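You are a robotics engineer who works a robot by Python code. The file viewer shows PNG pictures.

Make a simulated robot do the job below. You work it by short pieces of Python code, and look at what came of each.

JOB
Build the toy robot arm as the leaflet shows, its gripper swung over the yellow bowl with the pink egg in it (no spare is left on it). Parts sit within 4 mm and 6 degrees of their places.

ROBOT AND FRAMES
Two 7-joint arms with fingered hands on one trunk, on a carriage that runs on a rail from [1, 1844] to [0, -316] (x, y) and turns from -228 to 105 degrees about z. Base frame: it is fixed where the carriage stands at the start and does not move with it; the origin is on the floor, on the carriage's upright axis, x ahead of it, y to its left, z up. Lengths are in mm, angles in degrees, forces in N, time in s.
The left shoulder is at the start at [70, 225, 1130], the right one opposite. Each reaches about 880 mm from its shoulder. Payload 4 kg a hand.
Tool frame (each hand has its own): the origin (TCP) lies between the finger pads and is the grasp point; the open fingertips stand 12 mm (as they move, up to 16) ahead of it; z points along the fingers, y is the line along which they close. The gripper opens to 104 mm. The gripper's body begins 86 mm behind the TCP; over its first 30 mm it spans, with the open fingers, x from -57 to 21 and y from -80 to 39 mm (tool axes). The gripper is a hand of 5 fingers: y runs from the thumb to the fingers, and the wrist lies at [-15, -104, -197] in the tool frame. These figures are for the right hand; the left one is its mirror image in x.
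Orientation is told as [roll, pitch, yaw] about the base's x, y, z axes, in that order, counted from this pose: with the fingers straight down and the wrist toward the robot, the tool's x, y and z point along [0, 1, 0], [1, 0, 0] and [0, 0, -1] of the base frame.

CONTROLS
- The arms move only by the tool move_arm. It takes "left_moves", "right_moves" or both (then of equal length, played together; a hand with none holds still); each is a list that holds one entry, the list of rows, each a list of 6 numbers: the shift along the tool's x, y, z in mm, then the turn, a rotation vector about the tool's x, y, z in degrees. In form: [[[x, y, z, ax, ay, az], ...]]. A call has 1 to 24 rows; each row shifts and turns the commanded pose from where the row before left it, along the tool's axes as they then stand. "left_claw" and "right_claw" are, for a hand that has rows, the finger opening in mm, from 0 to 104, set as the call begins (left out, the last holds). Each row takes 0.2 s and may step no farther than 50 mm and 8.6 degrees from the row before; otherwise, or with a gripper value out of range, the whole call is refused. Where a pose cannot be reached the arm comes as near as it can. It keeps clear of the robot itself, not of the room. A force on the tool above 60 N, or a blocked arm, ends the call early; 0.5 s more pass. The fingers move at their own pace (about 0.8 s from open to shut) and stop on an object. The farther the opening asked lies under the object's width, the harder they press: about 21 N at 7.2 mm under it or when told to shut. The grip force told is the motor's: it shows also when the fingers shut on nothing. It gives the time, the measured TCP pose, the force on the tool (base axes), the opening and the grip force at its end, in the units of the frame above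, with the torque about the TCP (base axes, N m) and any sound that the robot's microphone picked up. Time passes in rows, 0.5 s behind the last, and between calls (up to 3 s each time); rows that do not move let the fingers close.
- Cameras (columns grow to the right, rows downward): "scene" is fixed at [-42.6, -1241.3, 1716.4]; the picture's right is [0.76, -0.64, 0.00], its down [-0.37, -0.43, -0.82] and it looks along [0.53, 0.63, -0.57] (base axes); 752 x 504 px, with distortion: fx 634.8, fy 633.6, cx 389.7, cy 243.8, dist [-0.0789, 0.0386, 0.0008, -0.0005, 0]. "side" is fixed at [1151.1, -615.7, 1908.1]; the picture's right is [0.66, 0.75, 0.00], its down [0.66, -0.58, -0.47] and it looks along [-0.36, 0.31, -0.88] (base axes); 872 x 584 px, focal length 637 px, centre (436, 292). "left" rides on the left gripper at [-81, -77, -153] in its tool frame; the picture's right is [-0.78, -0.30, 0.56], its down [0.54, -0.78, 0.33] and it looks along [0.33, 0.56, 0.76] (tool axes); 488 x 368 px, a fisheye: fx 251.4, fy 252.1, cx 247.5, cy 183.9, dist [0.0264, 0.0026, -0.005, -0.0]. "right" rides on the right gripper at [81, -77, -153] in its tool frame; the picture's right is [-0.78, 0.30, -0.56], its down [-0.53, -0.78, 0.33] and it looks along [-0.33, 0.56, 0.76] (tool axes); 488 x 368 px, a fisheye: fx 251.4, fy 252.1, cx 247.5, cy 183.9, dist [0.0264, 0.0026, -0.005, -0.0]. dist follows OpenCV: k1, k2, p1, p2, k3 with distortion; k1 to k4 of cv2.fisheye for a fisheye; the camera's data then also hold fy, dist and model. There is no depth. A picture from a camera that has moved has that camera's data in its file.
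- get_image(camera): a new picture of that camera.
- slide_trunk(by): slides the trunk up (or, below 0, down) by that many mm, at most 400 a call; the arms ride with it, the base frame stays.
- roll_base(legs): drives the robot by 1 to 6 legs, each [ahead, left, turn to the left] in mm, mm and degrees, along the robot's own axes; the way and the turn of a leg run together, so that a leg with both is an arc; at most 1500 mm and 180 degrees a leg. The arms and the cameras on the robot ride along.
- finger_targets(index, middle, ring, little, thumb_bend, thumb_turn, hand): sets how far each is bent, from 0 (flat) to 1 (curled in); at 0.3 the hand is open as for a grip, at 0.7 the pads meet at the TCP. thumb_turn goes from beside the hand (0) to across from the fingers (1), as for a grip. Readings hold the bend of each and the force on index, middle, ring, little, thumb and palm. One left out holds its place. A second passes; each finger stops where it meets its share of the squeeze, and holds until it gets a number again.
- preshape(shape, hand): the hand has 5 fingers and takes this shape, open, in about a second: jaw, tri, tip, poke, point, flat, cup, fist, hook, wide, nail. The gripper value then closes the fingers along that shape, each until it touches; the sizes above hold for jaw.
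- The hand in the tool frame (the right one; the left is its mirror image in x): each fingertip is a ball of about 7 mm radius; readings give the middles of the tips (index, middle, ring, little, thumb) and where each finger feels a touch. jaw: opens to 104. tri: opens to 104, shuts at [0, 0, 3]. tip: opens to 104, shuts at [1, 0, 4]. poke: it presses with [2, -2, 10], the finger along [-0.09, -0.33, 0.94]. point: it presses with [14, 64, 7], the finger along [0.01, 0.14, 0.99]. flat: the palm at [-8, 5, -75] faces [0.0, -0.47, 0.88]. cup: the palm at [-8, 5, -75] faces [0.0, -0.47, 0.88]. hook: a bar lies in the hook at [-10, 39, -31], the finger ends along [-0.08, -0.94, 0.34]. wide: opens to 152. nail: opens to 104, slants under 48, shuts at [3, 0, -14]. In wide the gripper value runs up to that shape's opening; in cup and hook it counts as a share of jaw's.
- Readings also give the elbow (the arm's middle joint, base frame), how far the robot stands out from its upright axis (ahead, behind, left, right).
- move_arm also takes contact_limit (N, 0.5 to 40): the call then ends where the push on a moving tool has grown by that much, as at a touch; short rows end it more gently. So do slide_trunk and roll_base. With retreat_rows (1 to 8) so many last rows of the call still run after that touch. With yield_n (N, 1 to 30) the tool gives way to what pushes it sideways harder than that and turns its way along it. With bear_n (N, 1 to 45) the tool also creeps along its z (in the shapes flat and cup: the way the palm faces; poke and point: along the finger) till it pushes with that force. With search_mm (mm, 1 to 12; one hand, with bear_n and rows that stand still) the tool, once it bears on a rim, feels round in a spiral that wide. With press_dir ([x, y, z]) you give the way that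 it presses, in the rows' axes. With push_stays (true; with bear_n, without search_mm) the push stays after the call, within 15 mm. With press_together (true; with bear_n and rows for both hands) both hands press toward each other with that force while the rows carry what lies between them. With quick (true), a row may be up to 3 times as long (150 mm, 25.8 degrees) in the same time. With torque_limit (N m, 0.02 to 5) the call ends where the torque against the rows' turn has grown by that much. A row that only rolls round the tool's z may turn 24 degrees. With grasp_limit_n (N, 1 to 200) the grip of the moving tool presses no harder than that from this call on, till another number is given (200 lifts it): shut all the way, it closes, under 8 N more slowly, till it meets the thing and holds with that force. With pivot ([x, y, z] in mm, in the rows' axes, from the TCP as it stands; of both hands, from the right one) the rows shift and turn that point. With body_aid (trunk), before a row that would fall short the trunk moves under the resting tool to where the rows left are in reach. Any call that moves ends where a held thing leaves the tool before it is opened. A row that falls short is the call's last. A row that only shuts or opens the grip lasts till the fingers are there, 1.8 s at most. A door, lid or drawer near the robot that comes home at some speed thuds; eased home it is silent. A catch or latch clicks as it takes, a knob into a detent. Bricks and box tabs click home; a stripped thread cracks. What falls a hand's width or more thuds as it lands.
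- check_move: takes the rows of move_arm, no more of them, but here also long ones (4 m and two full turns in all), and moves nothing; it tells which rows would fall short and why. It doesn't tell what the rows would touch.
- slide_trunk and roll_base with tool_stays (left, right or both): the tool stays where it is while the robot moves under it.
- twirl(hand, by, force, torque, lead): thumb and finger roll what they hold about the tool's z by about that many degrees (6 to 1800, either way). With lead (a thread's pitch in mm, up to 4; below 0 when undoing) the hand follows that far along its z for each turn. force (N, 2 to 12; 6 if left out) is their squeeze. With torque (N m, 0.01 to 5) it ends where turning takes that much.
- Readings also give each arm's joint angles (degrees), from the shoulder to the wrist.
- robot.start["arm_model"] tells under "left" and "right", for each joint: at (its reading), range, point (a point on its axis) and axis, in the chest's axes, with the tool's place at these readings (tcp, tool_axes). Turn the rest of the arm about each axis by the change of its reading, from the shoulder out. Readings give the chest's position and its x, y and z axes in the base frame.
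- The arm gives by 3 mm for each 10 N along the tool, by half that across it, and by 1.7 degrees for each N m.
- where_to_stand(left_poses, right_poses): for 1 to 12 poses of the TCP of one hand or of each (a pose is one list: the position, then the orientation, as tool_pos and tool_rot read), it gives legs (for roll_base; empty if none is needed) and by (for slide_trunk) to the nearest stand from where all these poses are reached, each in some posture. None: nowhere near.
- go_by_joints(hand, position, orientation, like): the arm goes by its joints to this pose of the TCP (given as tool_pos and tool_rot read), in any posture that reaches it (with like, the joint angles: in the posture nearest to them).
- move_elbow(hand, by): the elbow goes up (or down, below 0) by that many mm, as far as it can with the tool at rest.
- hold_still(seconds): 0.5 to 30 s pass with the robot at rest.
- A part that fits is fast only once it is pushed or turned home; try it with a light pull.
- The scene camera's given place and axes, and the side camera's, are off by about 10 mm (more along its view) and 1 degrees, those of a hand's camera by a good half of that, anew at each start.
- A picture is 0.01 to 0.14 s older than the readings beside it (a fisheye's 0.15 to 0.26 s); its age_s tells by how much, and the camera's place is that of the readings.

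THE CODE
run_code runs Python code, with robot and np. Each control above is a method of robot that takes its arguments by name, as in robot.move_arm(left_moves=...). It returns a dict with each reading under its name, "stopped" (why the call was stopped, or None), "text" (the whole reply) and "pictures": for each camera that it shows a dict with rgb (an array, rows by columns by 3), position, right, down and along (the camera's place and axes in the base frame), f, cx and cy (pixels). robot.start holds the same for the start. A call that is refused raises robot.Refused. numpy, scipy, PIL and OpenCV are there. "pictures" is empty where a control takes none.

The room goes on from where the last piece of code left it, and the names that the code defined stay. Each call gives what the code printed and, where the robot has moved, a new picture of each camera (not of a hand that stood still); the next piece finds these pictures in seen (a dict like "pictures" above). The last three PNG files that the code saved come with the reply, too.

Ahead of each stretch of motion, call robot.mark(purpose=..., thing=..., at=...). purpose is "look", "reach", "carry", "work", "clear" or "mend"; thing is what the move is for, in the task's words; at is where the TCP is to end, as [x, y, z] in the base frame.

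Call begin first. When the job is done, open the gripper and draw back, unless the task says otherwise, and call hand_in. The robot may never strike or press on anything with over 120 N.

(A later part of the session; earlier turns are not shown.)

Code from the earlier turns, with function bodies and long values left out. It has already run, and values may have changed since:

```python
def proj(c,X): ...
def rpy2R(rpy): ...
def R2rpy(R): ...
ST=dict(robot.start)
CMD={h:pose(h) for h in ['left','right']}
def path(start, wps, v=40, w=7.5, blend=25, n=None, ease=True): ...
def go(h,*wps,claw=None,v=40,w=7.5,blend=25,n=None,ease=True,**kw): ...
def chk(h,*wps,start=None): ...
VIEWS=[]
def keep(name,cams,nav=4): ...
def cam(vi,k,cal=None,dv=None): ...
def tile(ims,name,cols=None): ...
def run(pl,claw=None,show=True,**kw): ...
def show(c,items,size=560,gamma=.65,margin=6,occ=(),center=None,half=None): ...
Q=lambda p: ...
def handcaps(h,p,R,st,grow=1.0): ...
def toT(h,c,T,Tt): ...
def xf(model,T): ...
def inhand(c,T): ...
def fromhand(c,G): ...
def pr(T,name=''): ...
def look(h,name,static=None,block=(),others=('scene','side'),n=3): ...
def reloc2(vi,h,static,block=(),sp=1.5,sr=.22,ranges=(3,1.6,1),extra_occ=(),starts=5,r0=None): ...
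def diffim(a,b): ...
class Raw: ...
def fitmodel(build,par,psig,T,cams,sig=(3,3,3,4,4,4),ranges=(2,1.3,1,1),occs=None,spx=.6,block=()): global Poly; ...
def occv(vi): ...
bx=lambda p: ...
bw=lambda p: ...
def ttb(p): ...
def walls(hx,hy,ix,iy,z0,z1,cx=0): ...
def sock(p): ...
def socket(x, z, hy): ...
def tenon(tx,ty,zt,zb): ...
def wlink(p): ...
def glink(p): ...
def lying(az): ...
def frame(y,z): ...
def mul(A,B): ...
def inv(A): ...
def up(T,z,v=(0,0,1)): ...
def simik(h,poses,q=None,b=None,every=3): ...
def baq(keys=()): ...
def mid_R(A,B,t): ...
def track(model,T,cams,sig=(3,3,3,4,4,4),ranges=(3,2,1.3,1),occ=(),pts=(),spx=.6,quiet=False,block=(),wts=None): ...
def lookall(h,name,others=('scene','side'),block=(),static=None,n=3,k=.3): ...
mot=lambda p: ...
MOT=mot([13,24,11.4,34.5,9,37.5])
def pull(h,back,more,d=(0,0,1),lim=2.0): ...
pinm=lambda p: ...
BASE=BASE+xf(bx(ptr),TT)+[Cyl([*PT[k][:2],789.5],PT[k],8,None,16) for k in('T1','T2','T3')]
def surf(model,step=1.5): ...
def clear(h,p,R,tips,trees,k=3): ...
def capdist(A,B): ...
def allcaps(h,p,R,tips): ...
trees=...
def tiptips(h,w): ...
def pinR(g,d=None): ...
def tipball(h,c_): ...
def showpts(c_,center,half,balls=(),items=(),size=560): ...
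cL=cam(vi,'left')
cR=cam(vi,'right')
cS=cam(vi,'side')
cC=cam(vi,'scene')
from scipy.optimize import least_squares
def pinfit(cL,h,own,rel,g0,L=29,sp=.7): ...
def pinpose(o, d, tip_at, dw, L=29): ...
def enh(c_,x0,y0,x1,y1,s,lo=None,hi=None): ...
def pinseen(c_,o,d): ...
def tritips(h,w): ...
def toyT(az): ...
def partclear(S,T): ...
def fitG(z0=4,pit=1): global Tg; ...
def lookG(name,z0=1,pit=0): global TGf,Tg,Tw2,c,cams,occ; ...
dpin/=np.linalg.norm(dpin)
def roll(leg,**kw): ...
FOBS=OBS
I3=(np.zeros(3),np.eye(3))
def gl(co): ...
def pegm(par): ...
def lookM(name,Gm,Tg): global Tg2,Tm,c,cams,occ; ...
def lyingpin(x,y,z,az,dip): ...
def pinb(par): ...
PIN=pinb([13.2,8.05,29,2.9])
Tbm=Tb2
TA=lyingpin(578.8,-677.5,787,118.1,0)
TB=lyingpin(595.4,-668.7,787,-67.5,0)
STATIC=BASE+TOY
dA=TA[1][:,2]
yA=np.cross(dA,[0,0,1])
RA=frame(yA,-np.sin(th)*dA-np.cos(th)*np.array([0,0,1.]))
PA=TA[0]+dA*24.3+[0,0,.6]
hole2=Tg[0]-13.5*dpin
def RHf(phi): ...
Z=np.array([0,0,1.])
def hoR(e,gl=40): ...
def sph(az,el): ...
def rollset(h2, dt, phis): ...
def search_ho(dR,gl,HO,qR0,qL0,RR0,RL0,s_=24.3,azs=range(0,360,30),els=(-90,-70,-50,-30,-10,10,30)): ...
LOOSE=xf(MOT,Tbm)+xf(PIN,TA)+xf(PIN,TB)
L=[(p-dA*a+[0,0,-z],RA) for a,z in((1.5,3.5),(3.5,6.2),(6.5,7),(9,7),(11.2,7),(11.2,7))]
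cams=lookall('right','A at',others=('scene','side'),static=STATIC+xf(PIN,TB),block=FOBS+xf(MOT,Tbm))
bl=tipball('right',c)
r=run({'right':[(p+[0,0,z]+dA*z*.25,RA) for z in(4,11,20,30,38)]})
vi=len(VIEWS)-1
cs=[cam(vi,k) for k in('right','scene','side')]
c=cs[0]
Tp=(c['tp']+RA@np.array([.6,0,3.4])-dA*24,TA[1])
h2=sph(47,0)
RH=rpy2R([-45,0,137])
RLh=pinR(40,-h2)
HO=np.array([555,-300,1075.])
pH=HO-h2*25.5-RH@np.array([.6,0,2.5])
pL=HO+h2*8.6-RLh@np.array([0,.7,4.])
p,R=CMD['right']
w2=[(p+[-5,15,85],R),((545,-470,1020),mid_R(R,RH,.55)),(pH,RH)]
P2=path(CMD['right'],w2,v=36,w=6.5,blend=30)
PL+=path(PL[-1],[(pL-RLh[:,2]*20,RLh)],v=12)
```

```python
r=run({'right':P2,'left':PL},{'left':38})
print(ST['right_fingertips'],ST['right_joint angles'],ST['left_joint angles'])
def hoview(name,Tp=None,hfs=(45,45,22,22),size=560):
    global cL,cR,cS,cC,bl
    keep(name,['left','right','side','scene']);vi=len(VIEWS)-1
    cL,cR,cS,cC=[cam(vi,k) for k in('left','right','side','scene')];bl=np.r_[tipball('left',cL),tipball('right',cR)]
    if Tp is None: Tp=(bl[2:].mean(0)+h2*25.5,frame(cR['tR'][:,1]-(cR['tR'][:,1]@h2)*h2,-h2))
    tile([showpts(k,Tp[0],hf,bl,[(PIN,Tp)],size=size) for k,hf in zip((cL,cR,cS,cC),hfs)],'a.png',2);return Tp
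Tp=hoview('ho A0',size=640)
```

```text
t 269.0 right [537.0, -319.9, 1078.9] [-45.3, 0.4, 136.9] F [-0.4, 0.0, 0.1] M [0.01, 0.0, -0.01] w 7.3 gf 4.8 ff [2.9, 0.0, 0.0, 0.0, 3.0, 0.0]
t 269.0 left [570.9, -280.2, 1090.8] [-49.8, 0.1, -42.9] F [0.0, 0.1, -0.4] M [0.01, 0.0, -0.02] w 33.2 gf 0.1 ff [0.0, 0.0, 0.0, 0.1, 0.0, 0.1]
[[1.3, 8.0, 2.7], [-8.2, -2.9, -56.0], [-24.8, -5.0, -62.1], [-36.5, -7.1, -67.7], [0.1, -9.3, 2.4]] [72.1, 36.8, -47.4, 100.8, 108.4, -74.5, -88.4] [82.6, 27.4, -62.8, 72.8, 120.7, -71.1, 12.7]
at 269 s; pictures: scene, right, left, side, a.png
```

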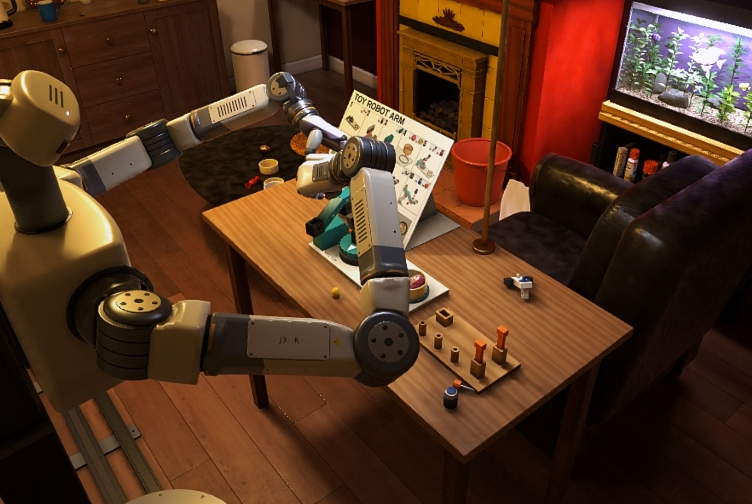

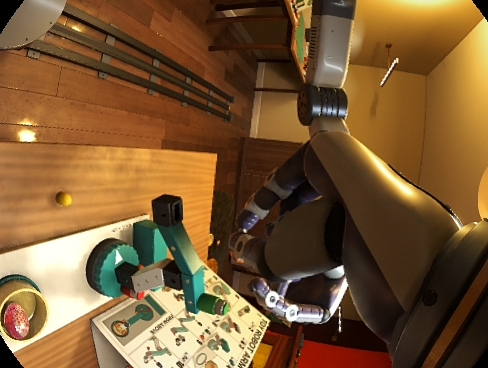

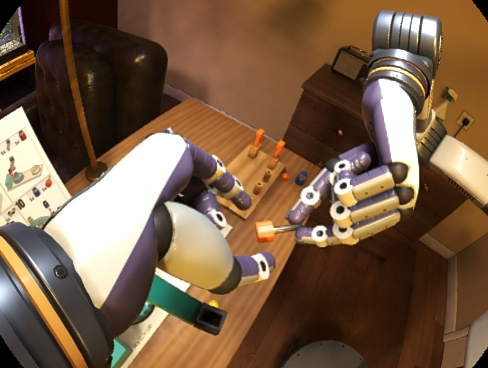

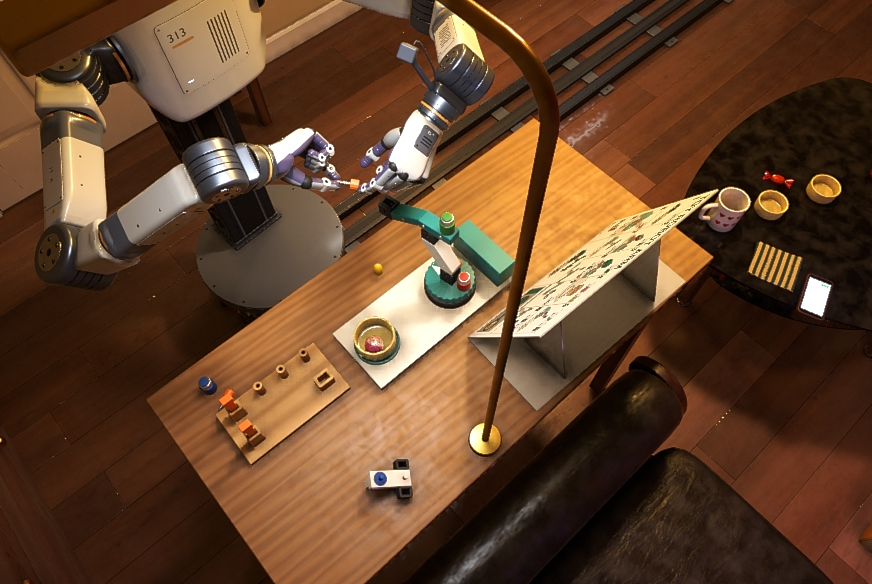

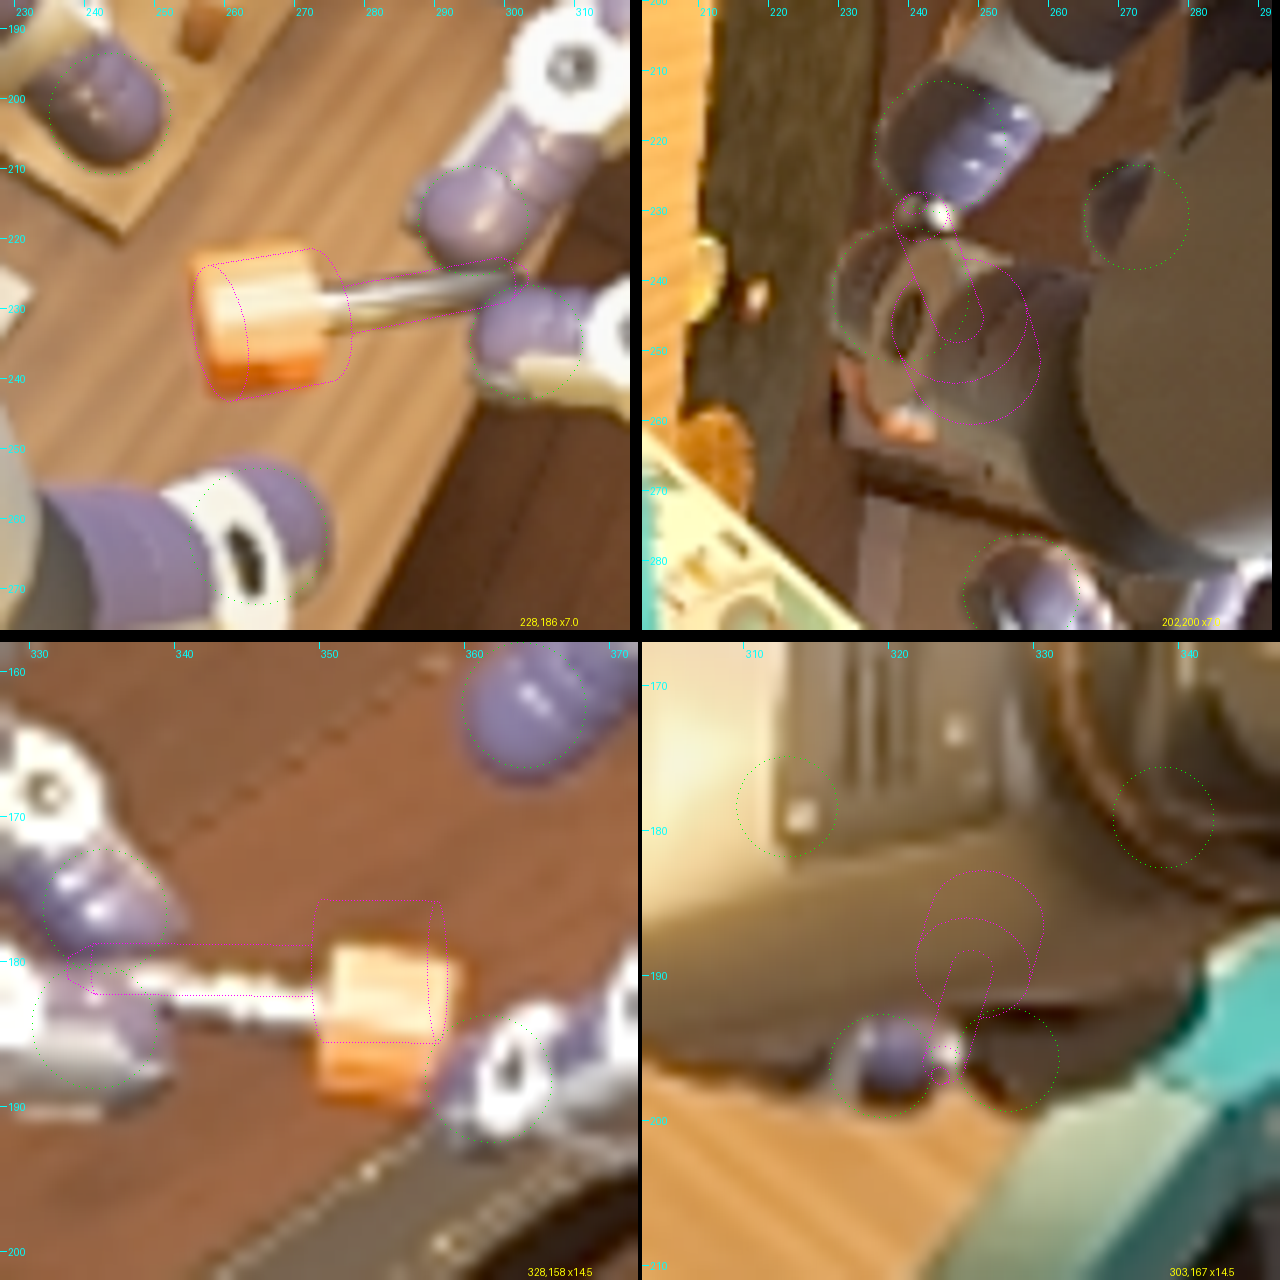

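```python
def pinfit2(obs,pc,d0,ax=None,sp=.8,off=1.0):
    # obs: (camera, place along the pin, pixel); pc: a point its axis passes; each camera may be off by about `off` mm
    cs=[];[cs.append(o_[0]) for o_ in obs if not any(o_[0] is k for k in cs)]
    a=np.cross(d0,Z);a/=np.linalg.norm(a);b=np.cross(a,d0)
    def un(x): d=d0+x[3]*a+x[4]*b;return x[:3],d/np.linalg.norm(d)
    def f(x):
        o,d=un(x);res=[]
        for c_,s,uv in obs:
            i=[k is c_ for k in cs].index(True);res+=list((proj(c_,o+s*d+x[5+3*i:8+3*i])[0]-uv)/.5)
        e=pc-o;res+=list((e-(e@d)*d)/sp)+list(x[5:]/off)
        if ax is not None: res.append(d@ax/.05)
        return res
    s=least_squares(f,np.r_[pc-d0*20,0,0,np.zeros(3*len(cs))]);o,d=un(s.x)
    print('res',np.round(s.fun,1));print('origin',o,'dir',d,'az/el',np.degrees([np.arctan2(d[1],d[0]),np.arcsin(d[2])]),'pinch at',((pc-o)@d).round(1))
    return o,d,[s.x[5+3*i:8+3*i] for i in range(len(cs))]
ax=bl[2]-bl[3];ax/=np.linalg.norm(ax)
o,d,offs=pinfit2([(cL,-13.2,(256.6,232.4)),(cL,0,(274,230.6)),(cL,29,(302.6,225.6)),(cS,0,(350.4,183.5)),(cS,-13.2,(359,184.7)),(cS,25,(334.9,180.7))],bl[2:].mean(0),-h2,ax)
Tp=(o,frame(np.cross(Z,d)/np.linalg.norm(np.cross(Z,d)),d))
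print(cL['tR'].T@(o+offs[0]-cL['tp']),cL['tR'].T@d)
tile([showpts(k,Tp[0],hf,bl,[(PIN,Tp)],size=560) for k,hf in zip((cL,cR,cS),(40,40,20))],'a.png')
```

```text
res [ 1.8  0.6 -3.2 -0.3  1.2 -0.3  0.  -0.5 -1.3 -0.6  1.   0.7 -0.1  0.2  0.2 -0.4 -0.2  0.   0.5 -0.  -0.3  2.2]
origin [ 556.57 -302.23 1072.81] dir [-0.73 -0.67  0.11] az/el [-137.69    6.37] pinch at 25.5
[-3.13  3.64 31.69] [-0.72 -0.08  0.68]
at 269 s; pictures: a.png
```

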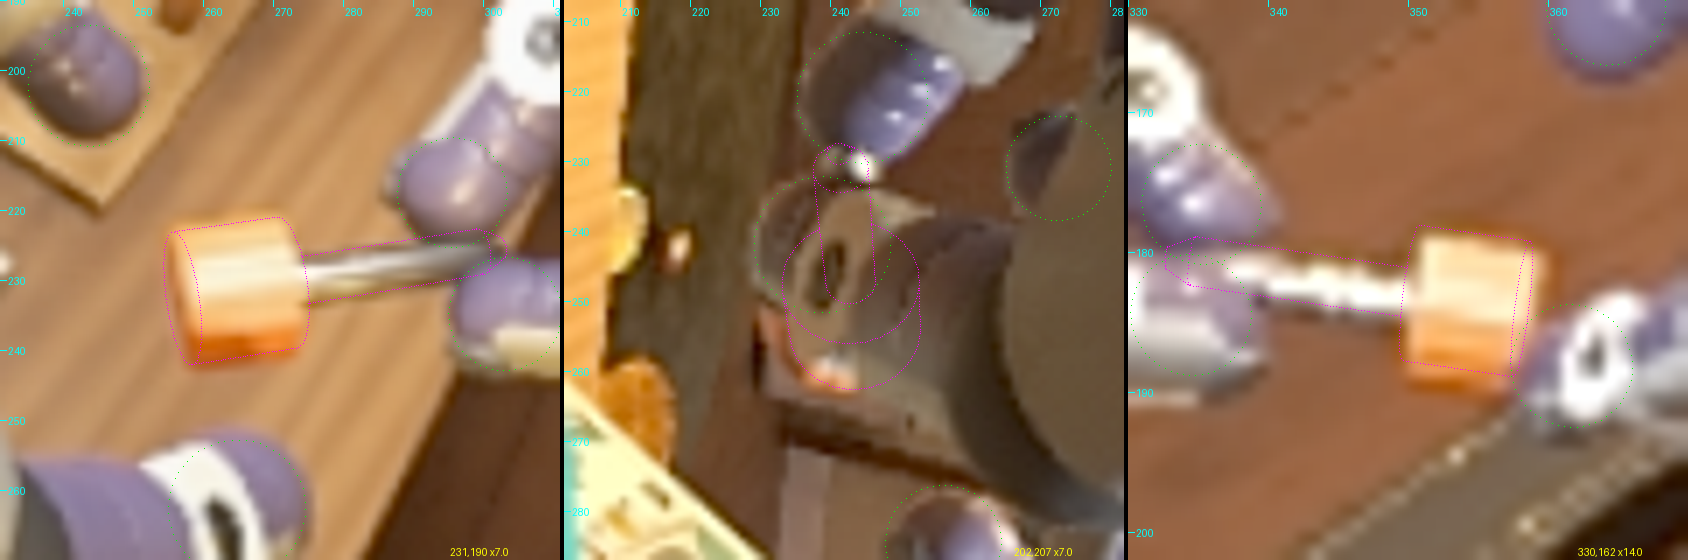

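```python
o,d,offs=pinfit2([(cL,-13.2,(256.2,232.2)),(cL,0,(273.2,230.5)),(cL,29,(302.6,225.6)),(cS,0,(350.4,183.5)),(cS,-13.2,(359,184.7)),(cS,25,(334.9,180.7)),(cR,-13.2,(239.6,252.7)),(cR,29,(242,230.4))],bl[2:].mean(0),-h2,ax)
def leftgrip(o,d,g,s=8.8):
    y=np.cross(Z,d);y/=np.linalg.norm(y);u=np.cross(d,y);u*=np.sign(u[2])
    R=frame(y,d*np.cos(np.radians(g))-u*np.sin(np.radians(g)));return o-d*s-R@np.array([0,.3,4.]),R
tgt=leftgrip(o+offs[0],d,45);print(tgt[0],R2rpy(tgt[1]))
tg=(CMD['left'][0]+tgt[0]-cL['tp'],tgt[1])
for g in(45,52): print(g,clear('left',hole2-dpin*8.8-pinR(g,dpin)@np.array([0,.7,4.]),pinR(g,dpin),tiptips('left',16),trees,4)['toy'])
robot.mark(purpose='reach',thing='head of the orange pin',at=[float(x) for x in tg[0].round()])
r=go('left',tg,v=10,contact_limit=3)
Tp=(o,frame(np.cross(Z,d)/np.linalg.norm(np.cross(Z,d)),d));hoview('ho A1',Tp,size=640)
```

```text
res [ 1.4  2.3 -2.7  0.2  1.1 -2.3  0.1 -0.  -1.4  0.7  1.1 -0.4  0.9  1.8 -0.7 -1.6 -0.2  0.2 -0.1 -0.1 -0.8  0.2 -0.   0.3  0.2  0.3  0.2 -0.3  2.1]
origin [ 556.58 -302.36 1070.96] dir [-0.73 -0.66  0.19] az/el [-137.83   11.03] pinch at 25.7
[ 565.18 -294.91 1071.7 ] [-56.03   0.   -47.83]
45 [(1.1, 'idxD'), (2.4, 'thD'), (7.5, 'idxM'), (11.4, 'th2')]
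52 [(1.0, 'idxD'), (2.3, 'thD'), (6.0, 'idxM'), (9.8, 'th2')]
t 270.6 left [565.3, -294.5, 1070.8] [-55.8, 0.0, -47.8] F [0.6, -0.1, 0.3] M [-0.02, 0.0, 0.0] w 33.2 gf 0.1 ff [0.0, 0.0, 0.0, 0.0, 0.0, 0.0]
at 271 s; pictures: scene, left, side, a.png
```

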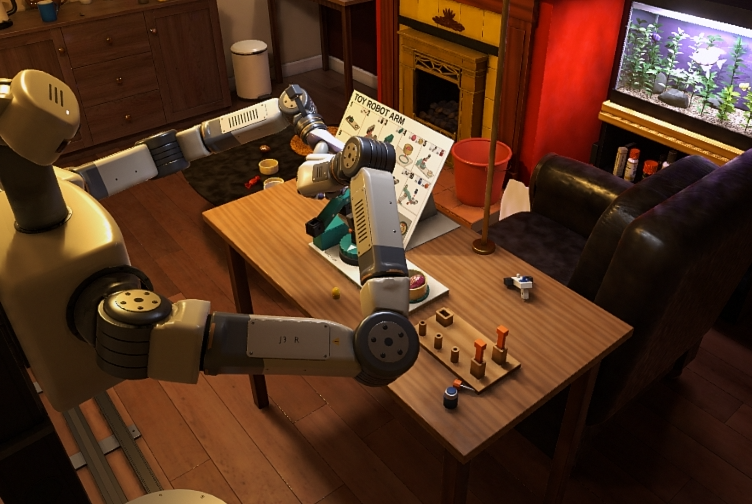

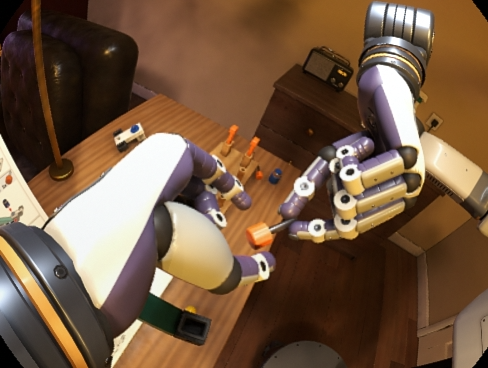

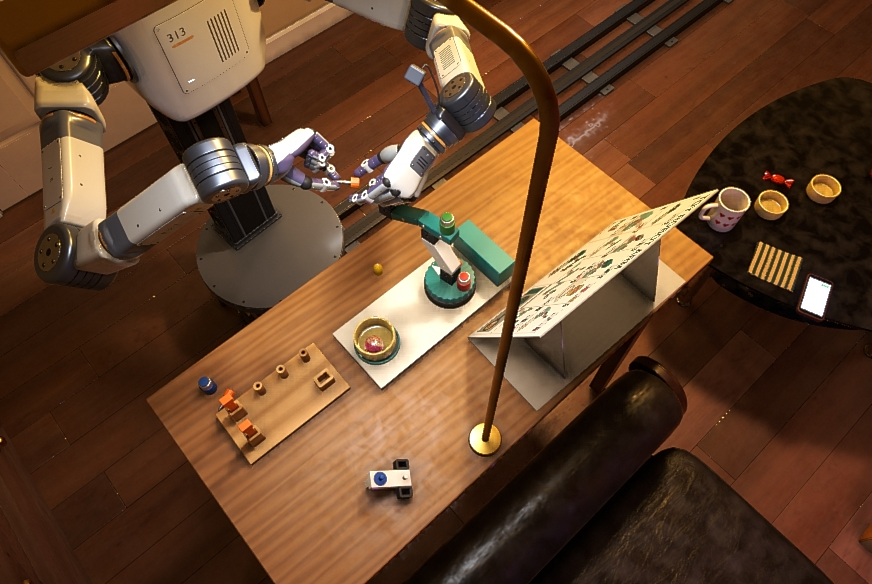

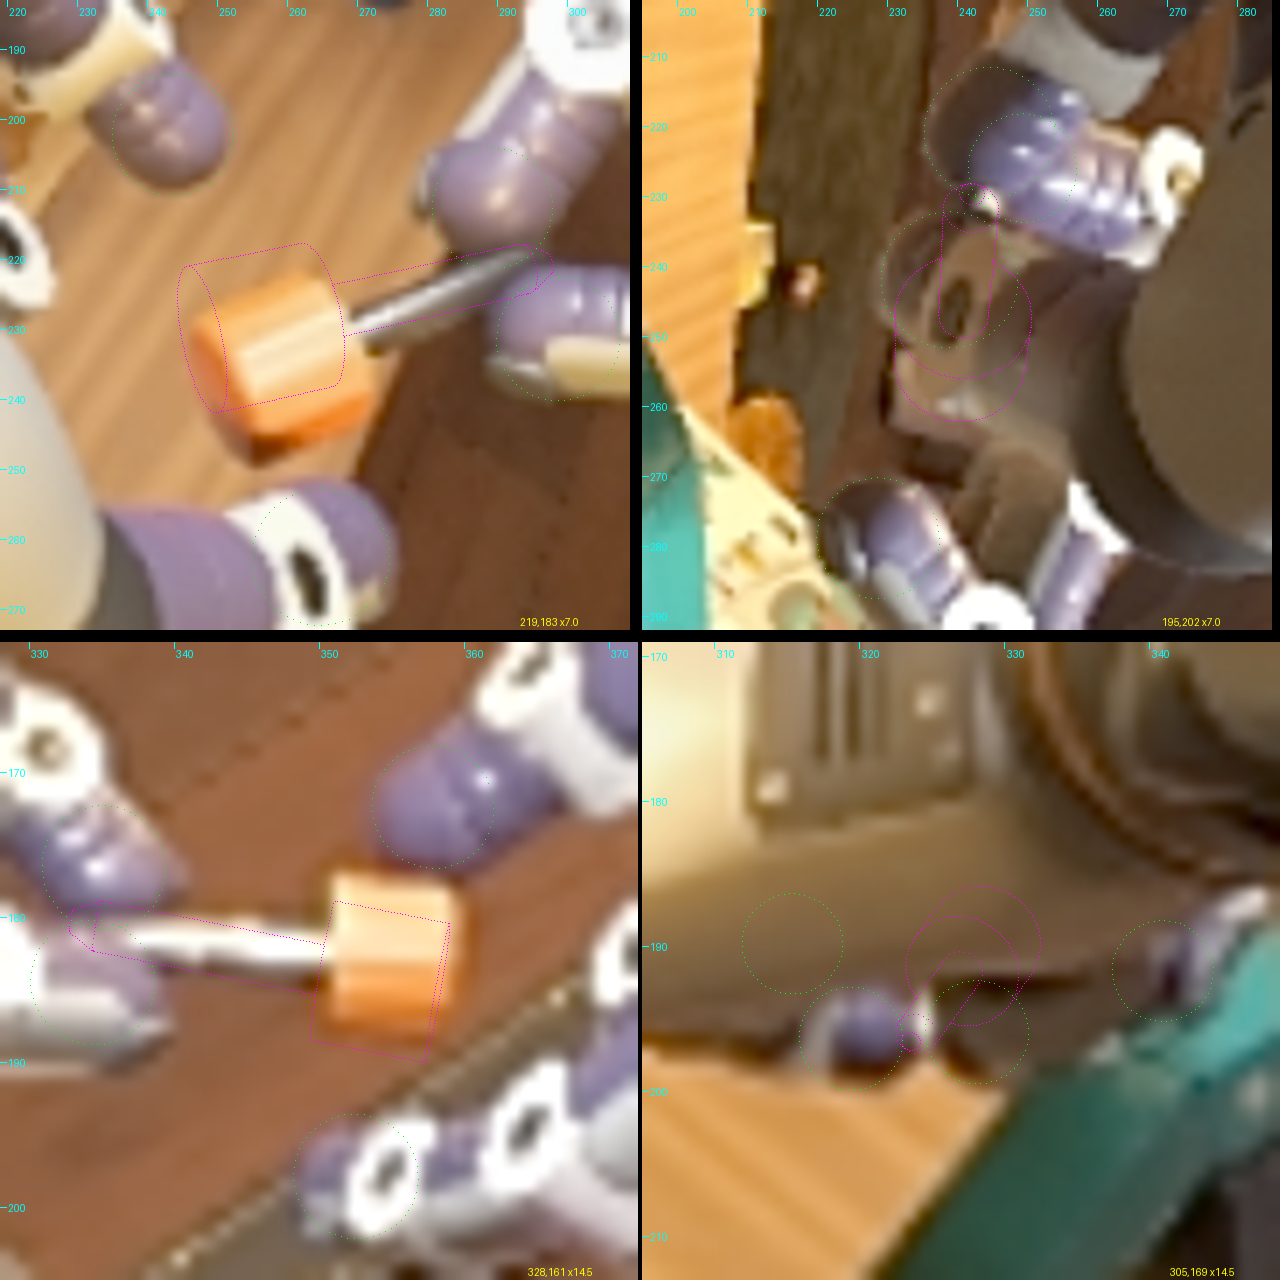

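```python
ax=bl[2]-bl[3];ax/=np.linalg.norm(ax)
o,d,offs=pinfit2([(cL,-13.2,(250.9,238)),(cL,0,(268.4,231.9)),(cL,29,(297,220.5)),(cS,0,(350.8,182.2)),(cS,-13.2,(359.4,182.5)),(cS,25,(334.9,180.8))],bl[2:].mean(0),-h2,None)
print('grip point in left',cL['tR'].T@(o+offs[0]-8.8*d-cL['tp']),cL['tR'].T@d,ST['right_finger forces'],ST['right_fingertips'])
Tp=(o,frame(np.cross(Z,d)/np.linalg.norm(np.cross(Z,d)),d))
tile([showpts(k,Tp[0],hf,bl,[(PIN,Tp)],size=560) for k,hf in zip((cL,cR,cS),(40,40,20))],'a.png')
```

```text
res [ 1.5 -0.4 -2.8  0.5  1.1 -0.1 -0.2 -0.6 -1.4 -0.3  1.2  0.5 -0.2  0.2  0.1 -0.4 -0.2  0.2  0.6  0.  -0.3]
origin [ 553.65 -299.64 1071.41] dir [-0.62 -0.77  0.16] az/el [-129.16    9.24] pinch at 25.8
grip point in left [-1.38 -6.1   3.66] [-0.68  0.15  0.72] [3.3, 0.0, 0.1, 0.1, 3.1, 0.0] [[1.3, 8.0, 2.7], [-8.2, -2.9, -56.0], [-24.8, -5.0, -62.1], [-36.5, -7.1, -67.7], [0.1, -9.3, 2.4]]
at 271 s; pictures: a.png
```

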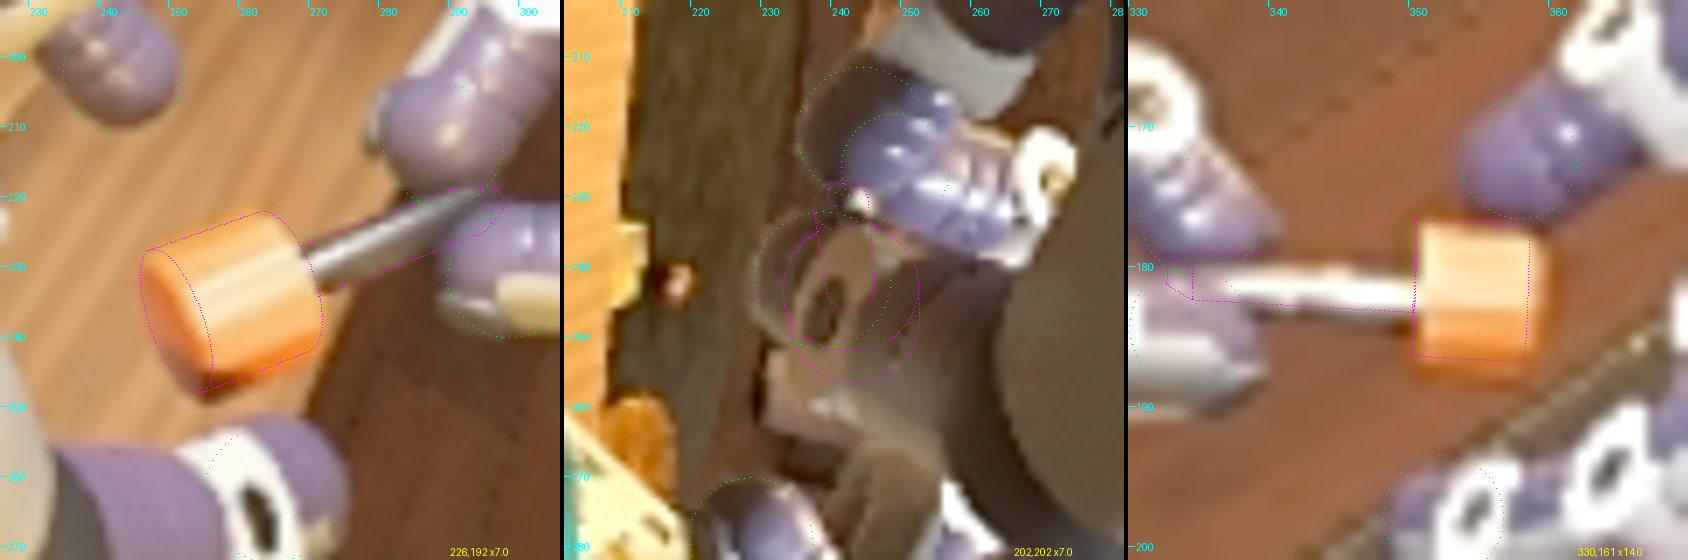

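```python
p,R=CMD['left'];p=p+R@np.array([-1.2,-2.5,0])
r=run({'left':[(p,R)]*5},{'left':0},grasp_limit_n=16)
print(ST['left_fingertips'],r.get('left_touch'),ST['right_finger forces'],r['left_mean force'],r['right_mean force'])
hoview('ho A2',Tp,size=640)
```

```text
t 272.0 left [562.9, -294.2, 1071.7] [-55.8, 0.0, -47.8] F [-0.2, 0.0, 0.3] M [-0.01, 0.01, -0.02] w 10.5 gf 15.7 ff [15.1, 0.0, 0.0, 0.0, 14.7, 0.0]
[[-0.3, 14.0, 3.5], [9.0, -3.9, -52.2], [25.4, -7.1, -59.7], [35.5, -7.6, -65.9], [0.1, -12.5, 3.4]] [[-0.2, 10.0, 3.8], None, None, None, [0.6, -6.9, 3.9]] [3.1, 0.1, 0.0, 0.0, 3.0, 0.0] [0.4, -0.04, 0.29] [-0.15, 0.09, -0.15]
at 272 s; pictures: scene, left, side, a.png
```

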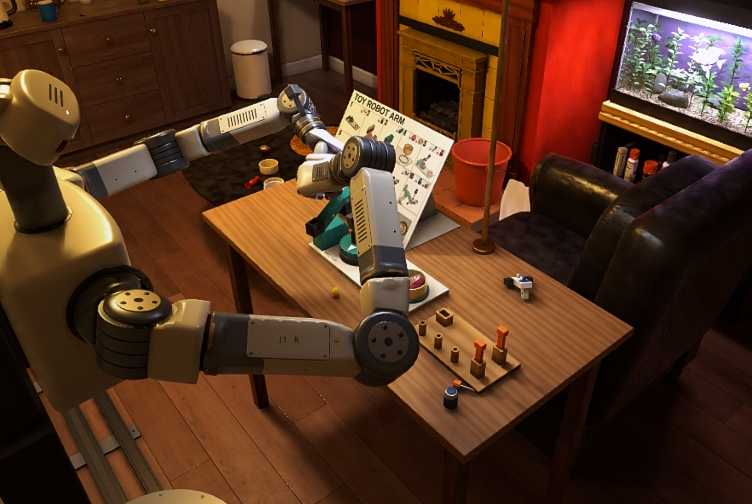

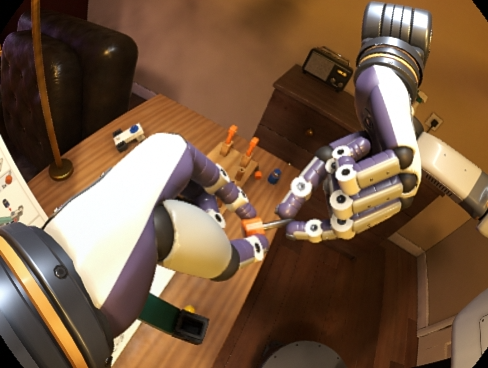

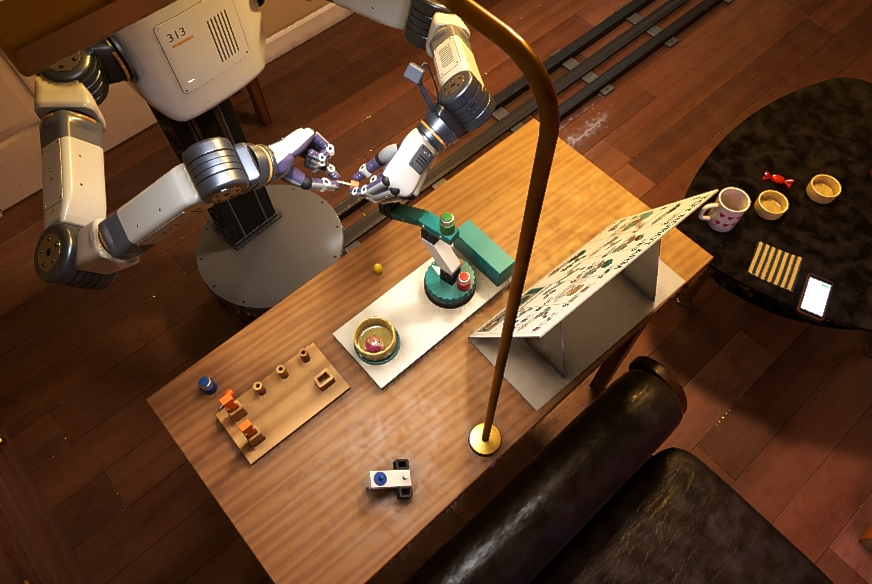

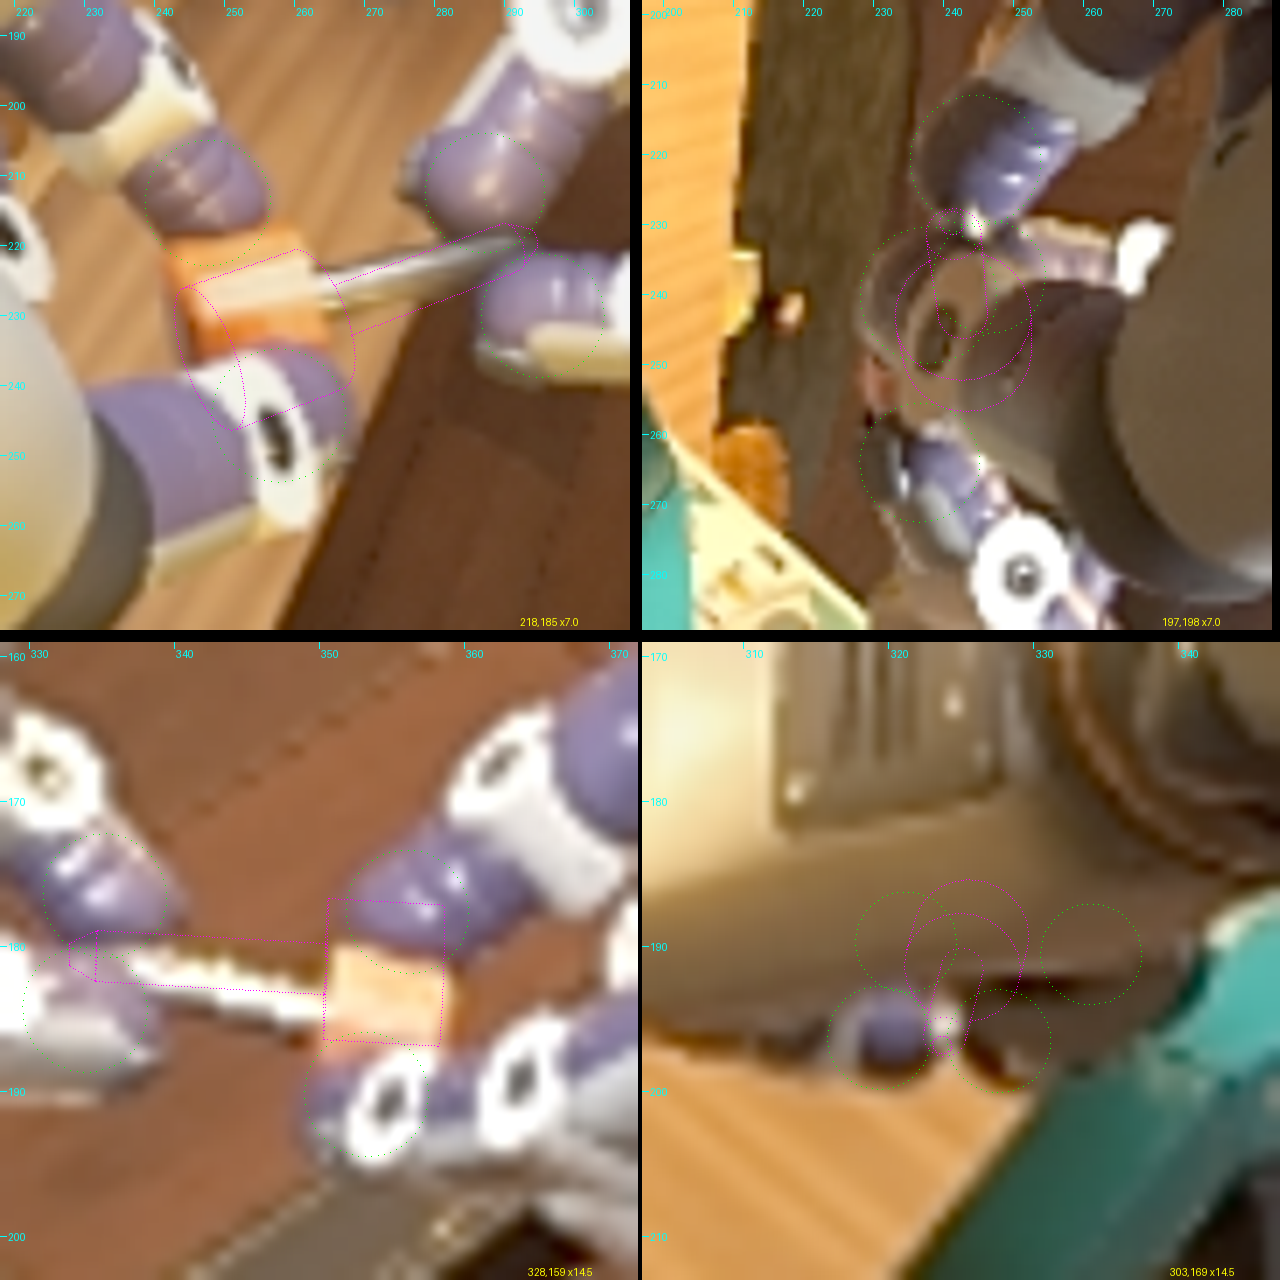

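```python
p,R=CMD['right']
robot.mark(purpose='clear',thing='orange pin (handed over)',at=[float(x) for x in (p-R[:,2]*32).round()])
r=run({'right':[(p,R)]+[(p-R[:,2]*x,R) for x in(3,12,23,32)]},{'right':45})
print(ST['left_fingertips'],r.get('left_touch'),ST['left_finger forces'])
def pinT(c_,o,d): return pinseen(c_,o,d)
g=np.radians(44);d0=np.array([-np.sin(g),0,np.cos(g)]);o0=np.array([0,.7,3.6])+7.5*d0
Tp=pinseen(cL,o0,d0);hoview('ho A3',Tp,hfs=(42,35,22,22),size=640)
```

```text
t 275.3 right [520.6, -335.8, 1102.3] [-45.3, 0.4, 136.9] F [0.1, -0.1, -0.2] M [-0.07, 0.01, -0.01] w 45.1 gf 0.1 ff [0.1, 0.0, 0.0, 0.0, 0.0, 0.1]
[[-1.2, 14.7, 4.0], [8.5, -1.7, -59.2], [25.8, -4.2, -64.7], [37.1, -5.5, -69.5], [-0.3, -12.3, 3.1]] [[0.8, 10.5, 3.8], None, None, None, [-0.4, -6.8, 3.7]] [14.8, 0.0, 0.1, 0.0, 14.4, 0.0]
at 275 s; pictures: scene, right, side, a.png
```

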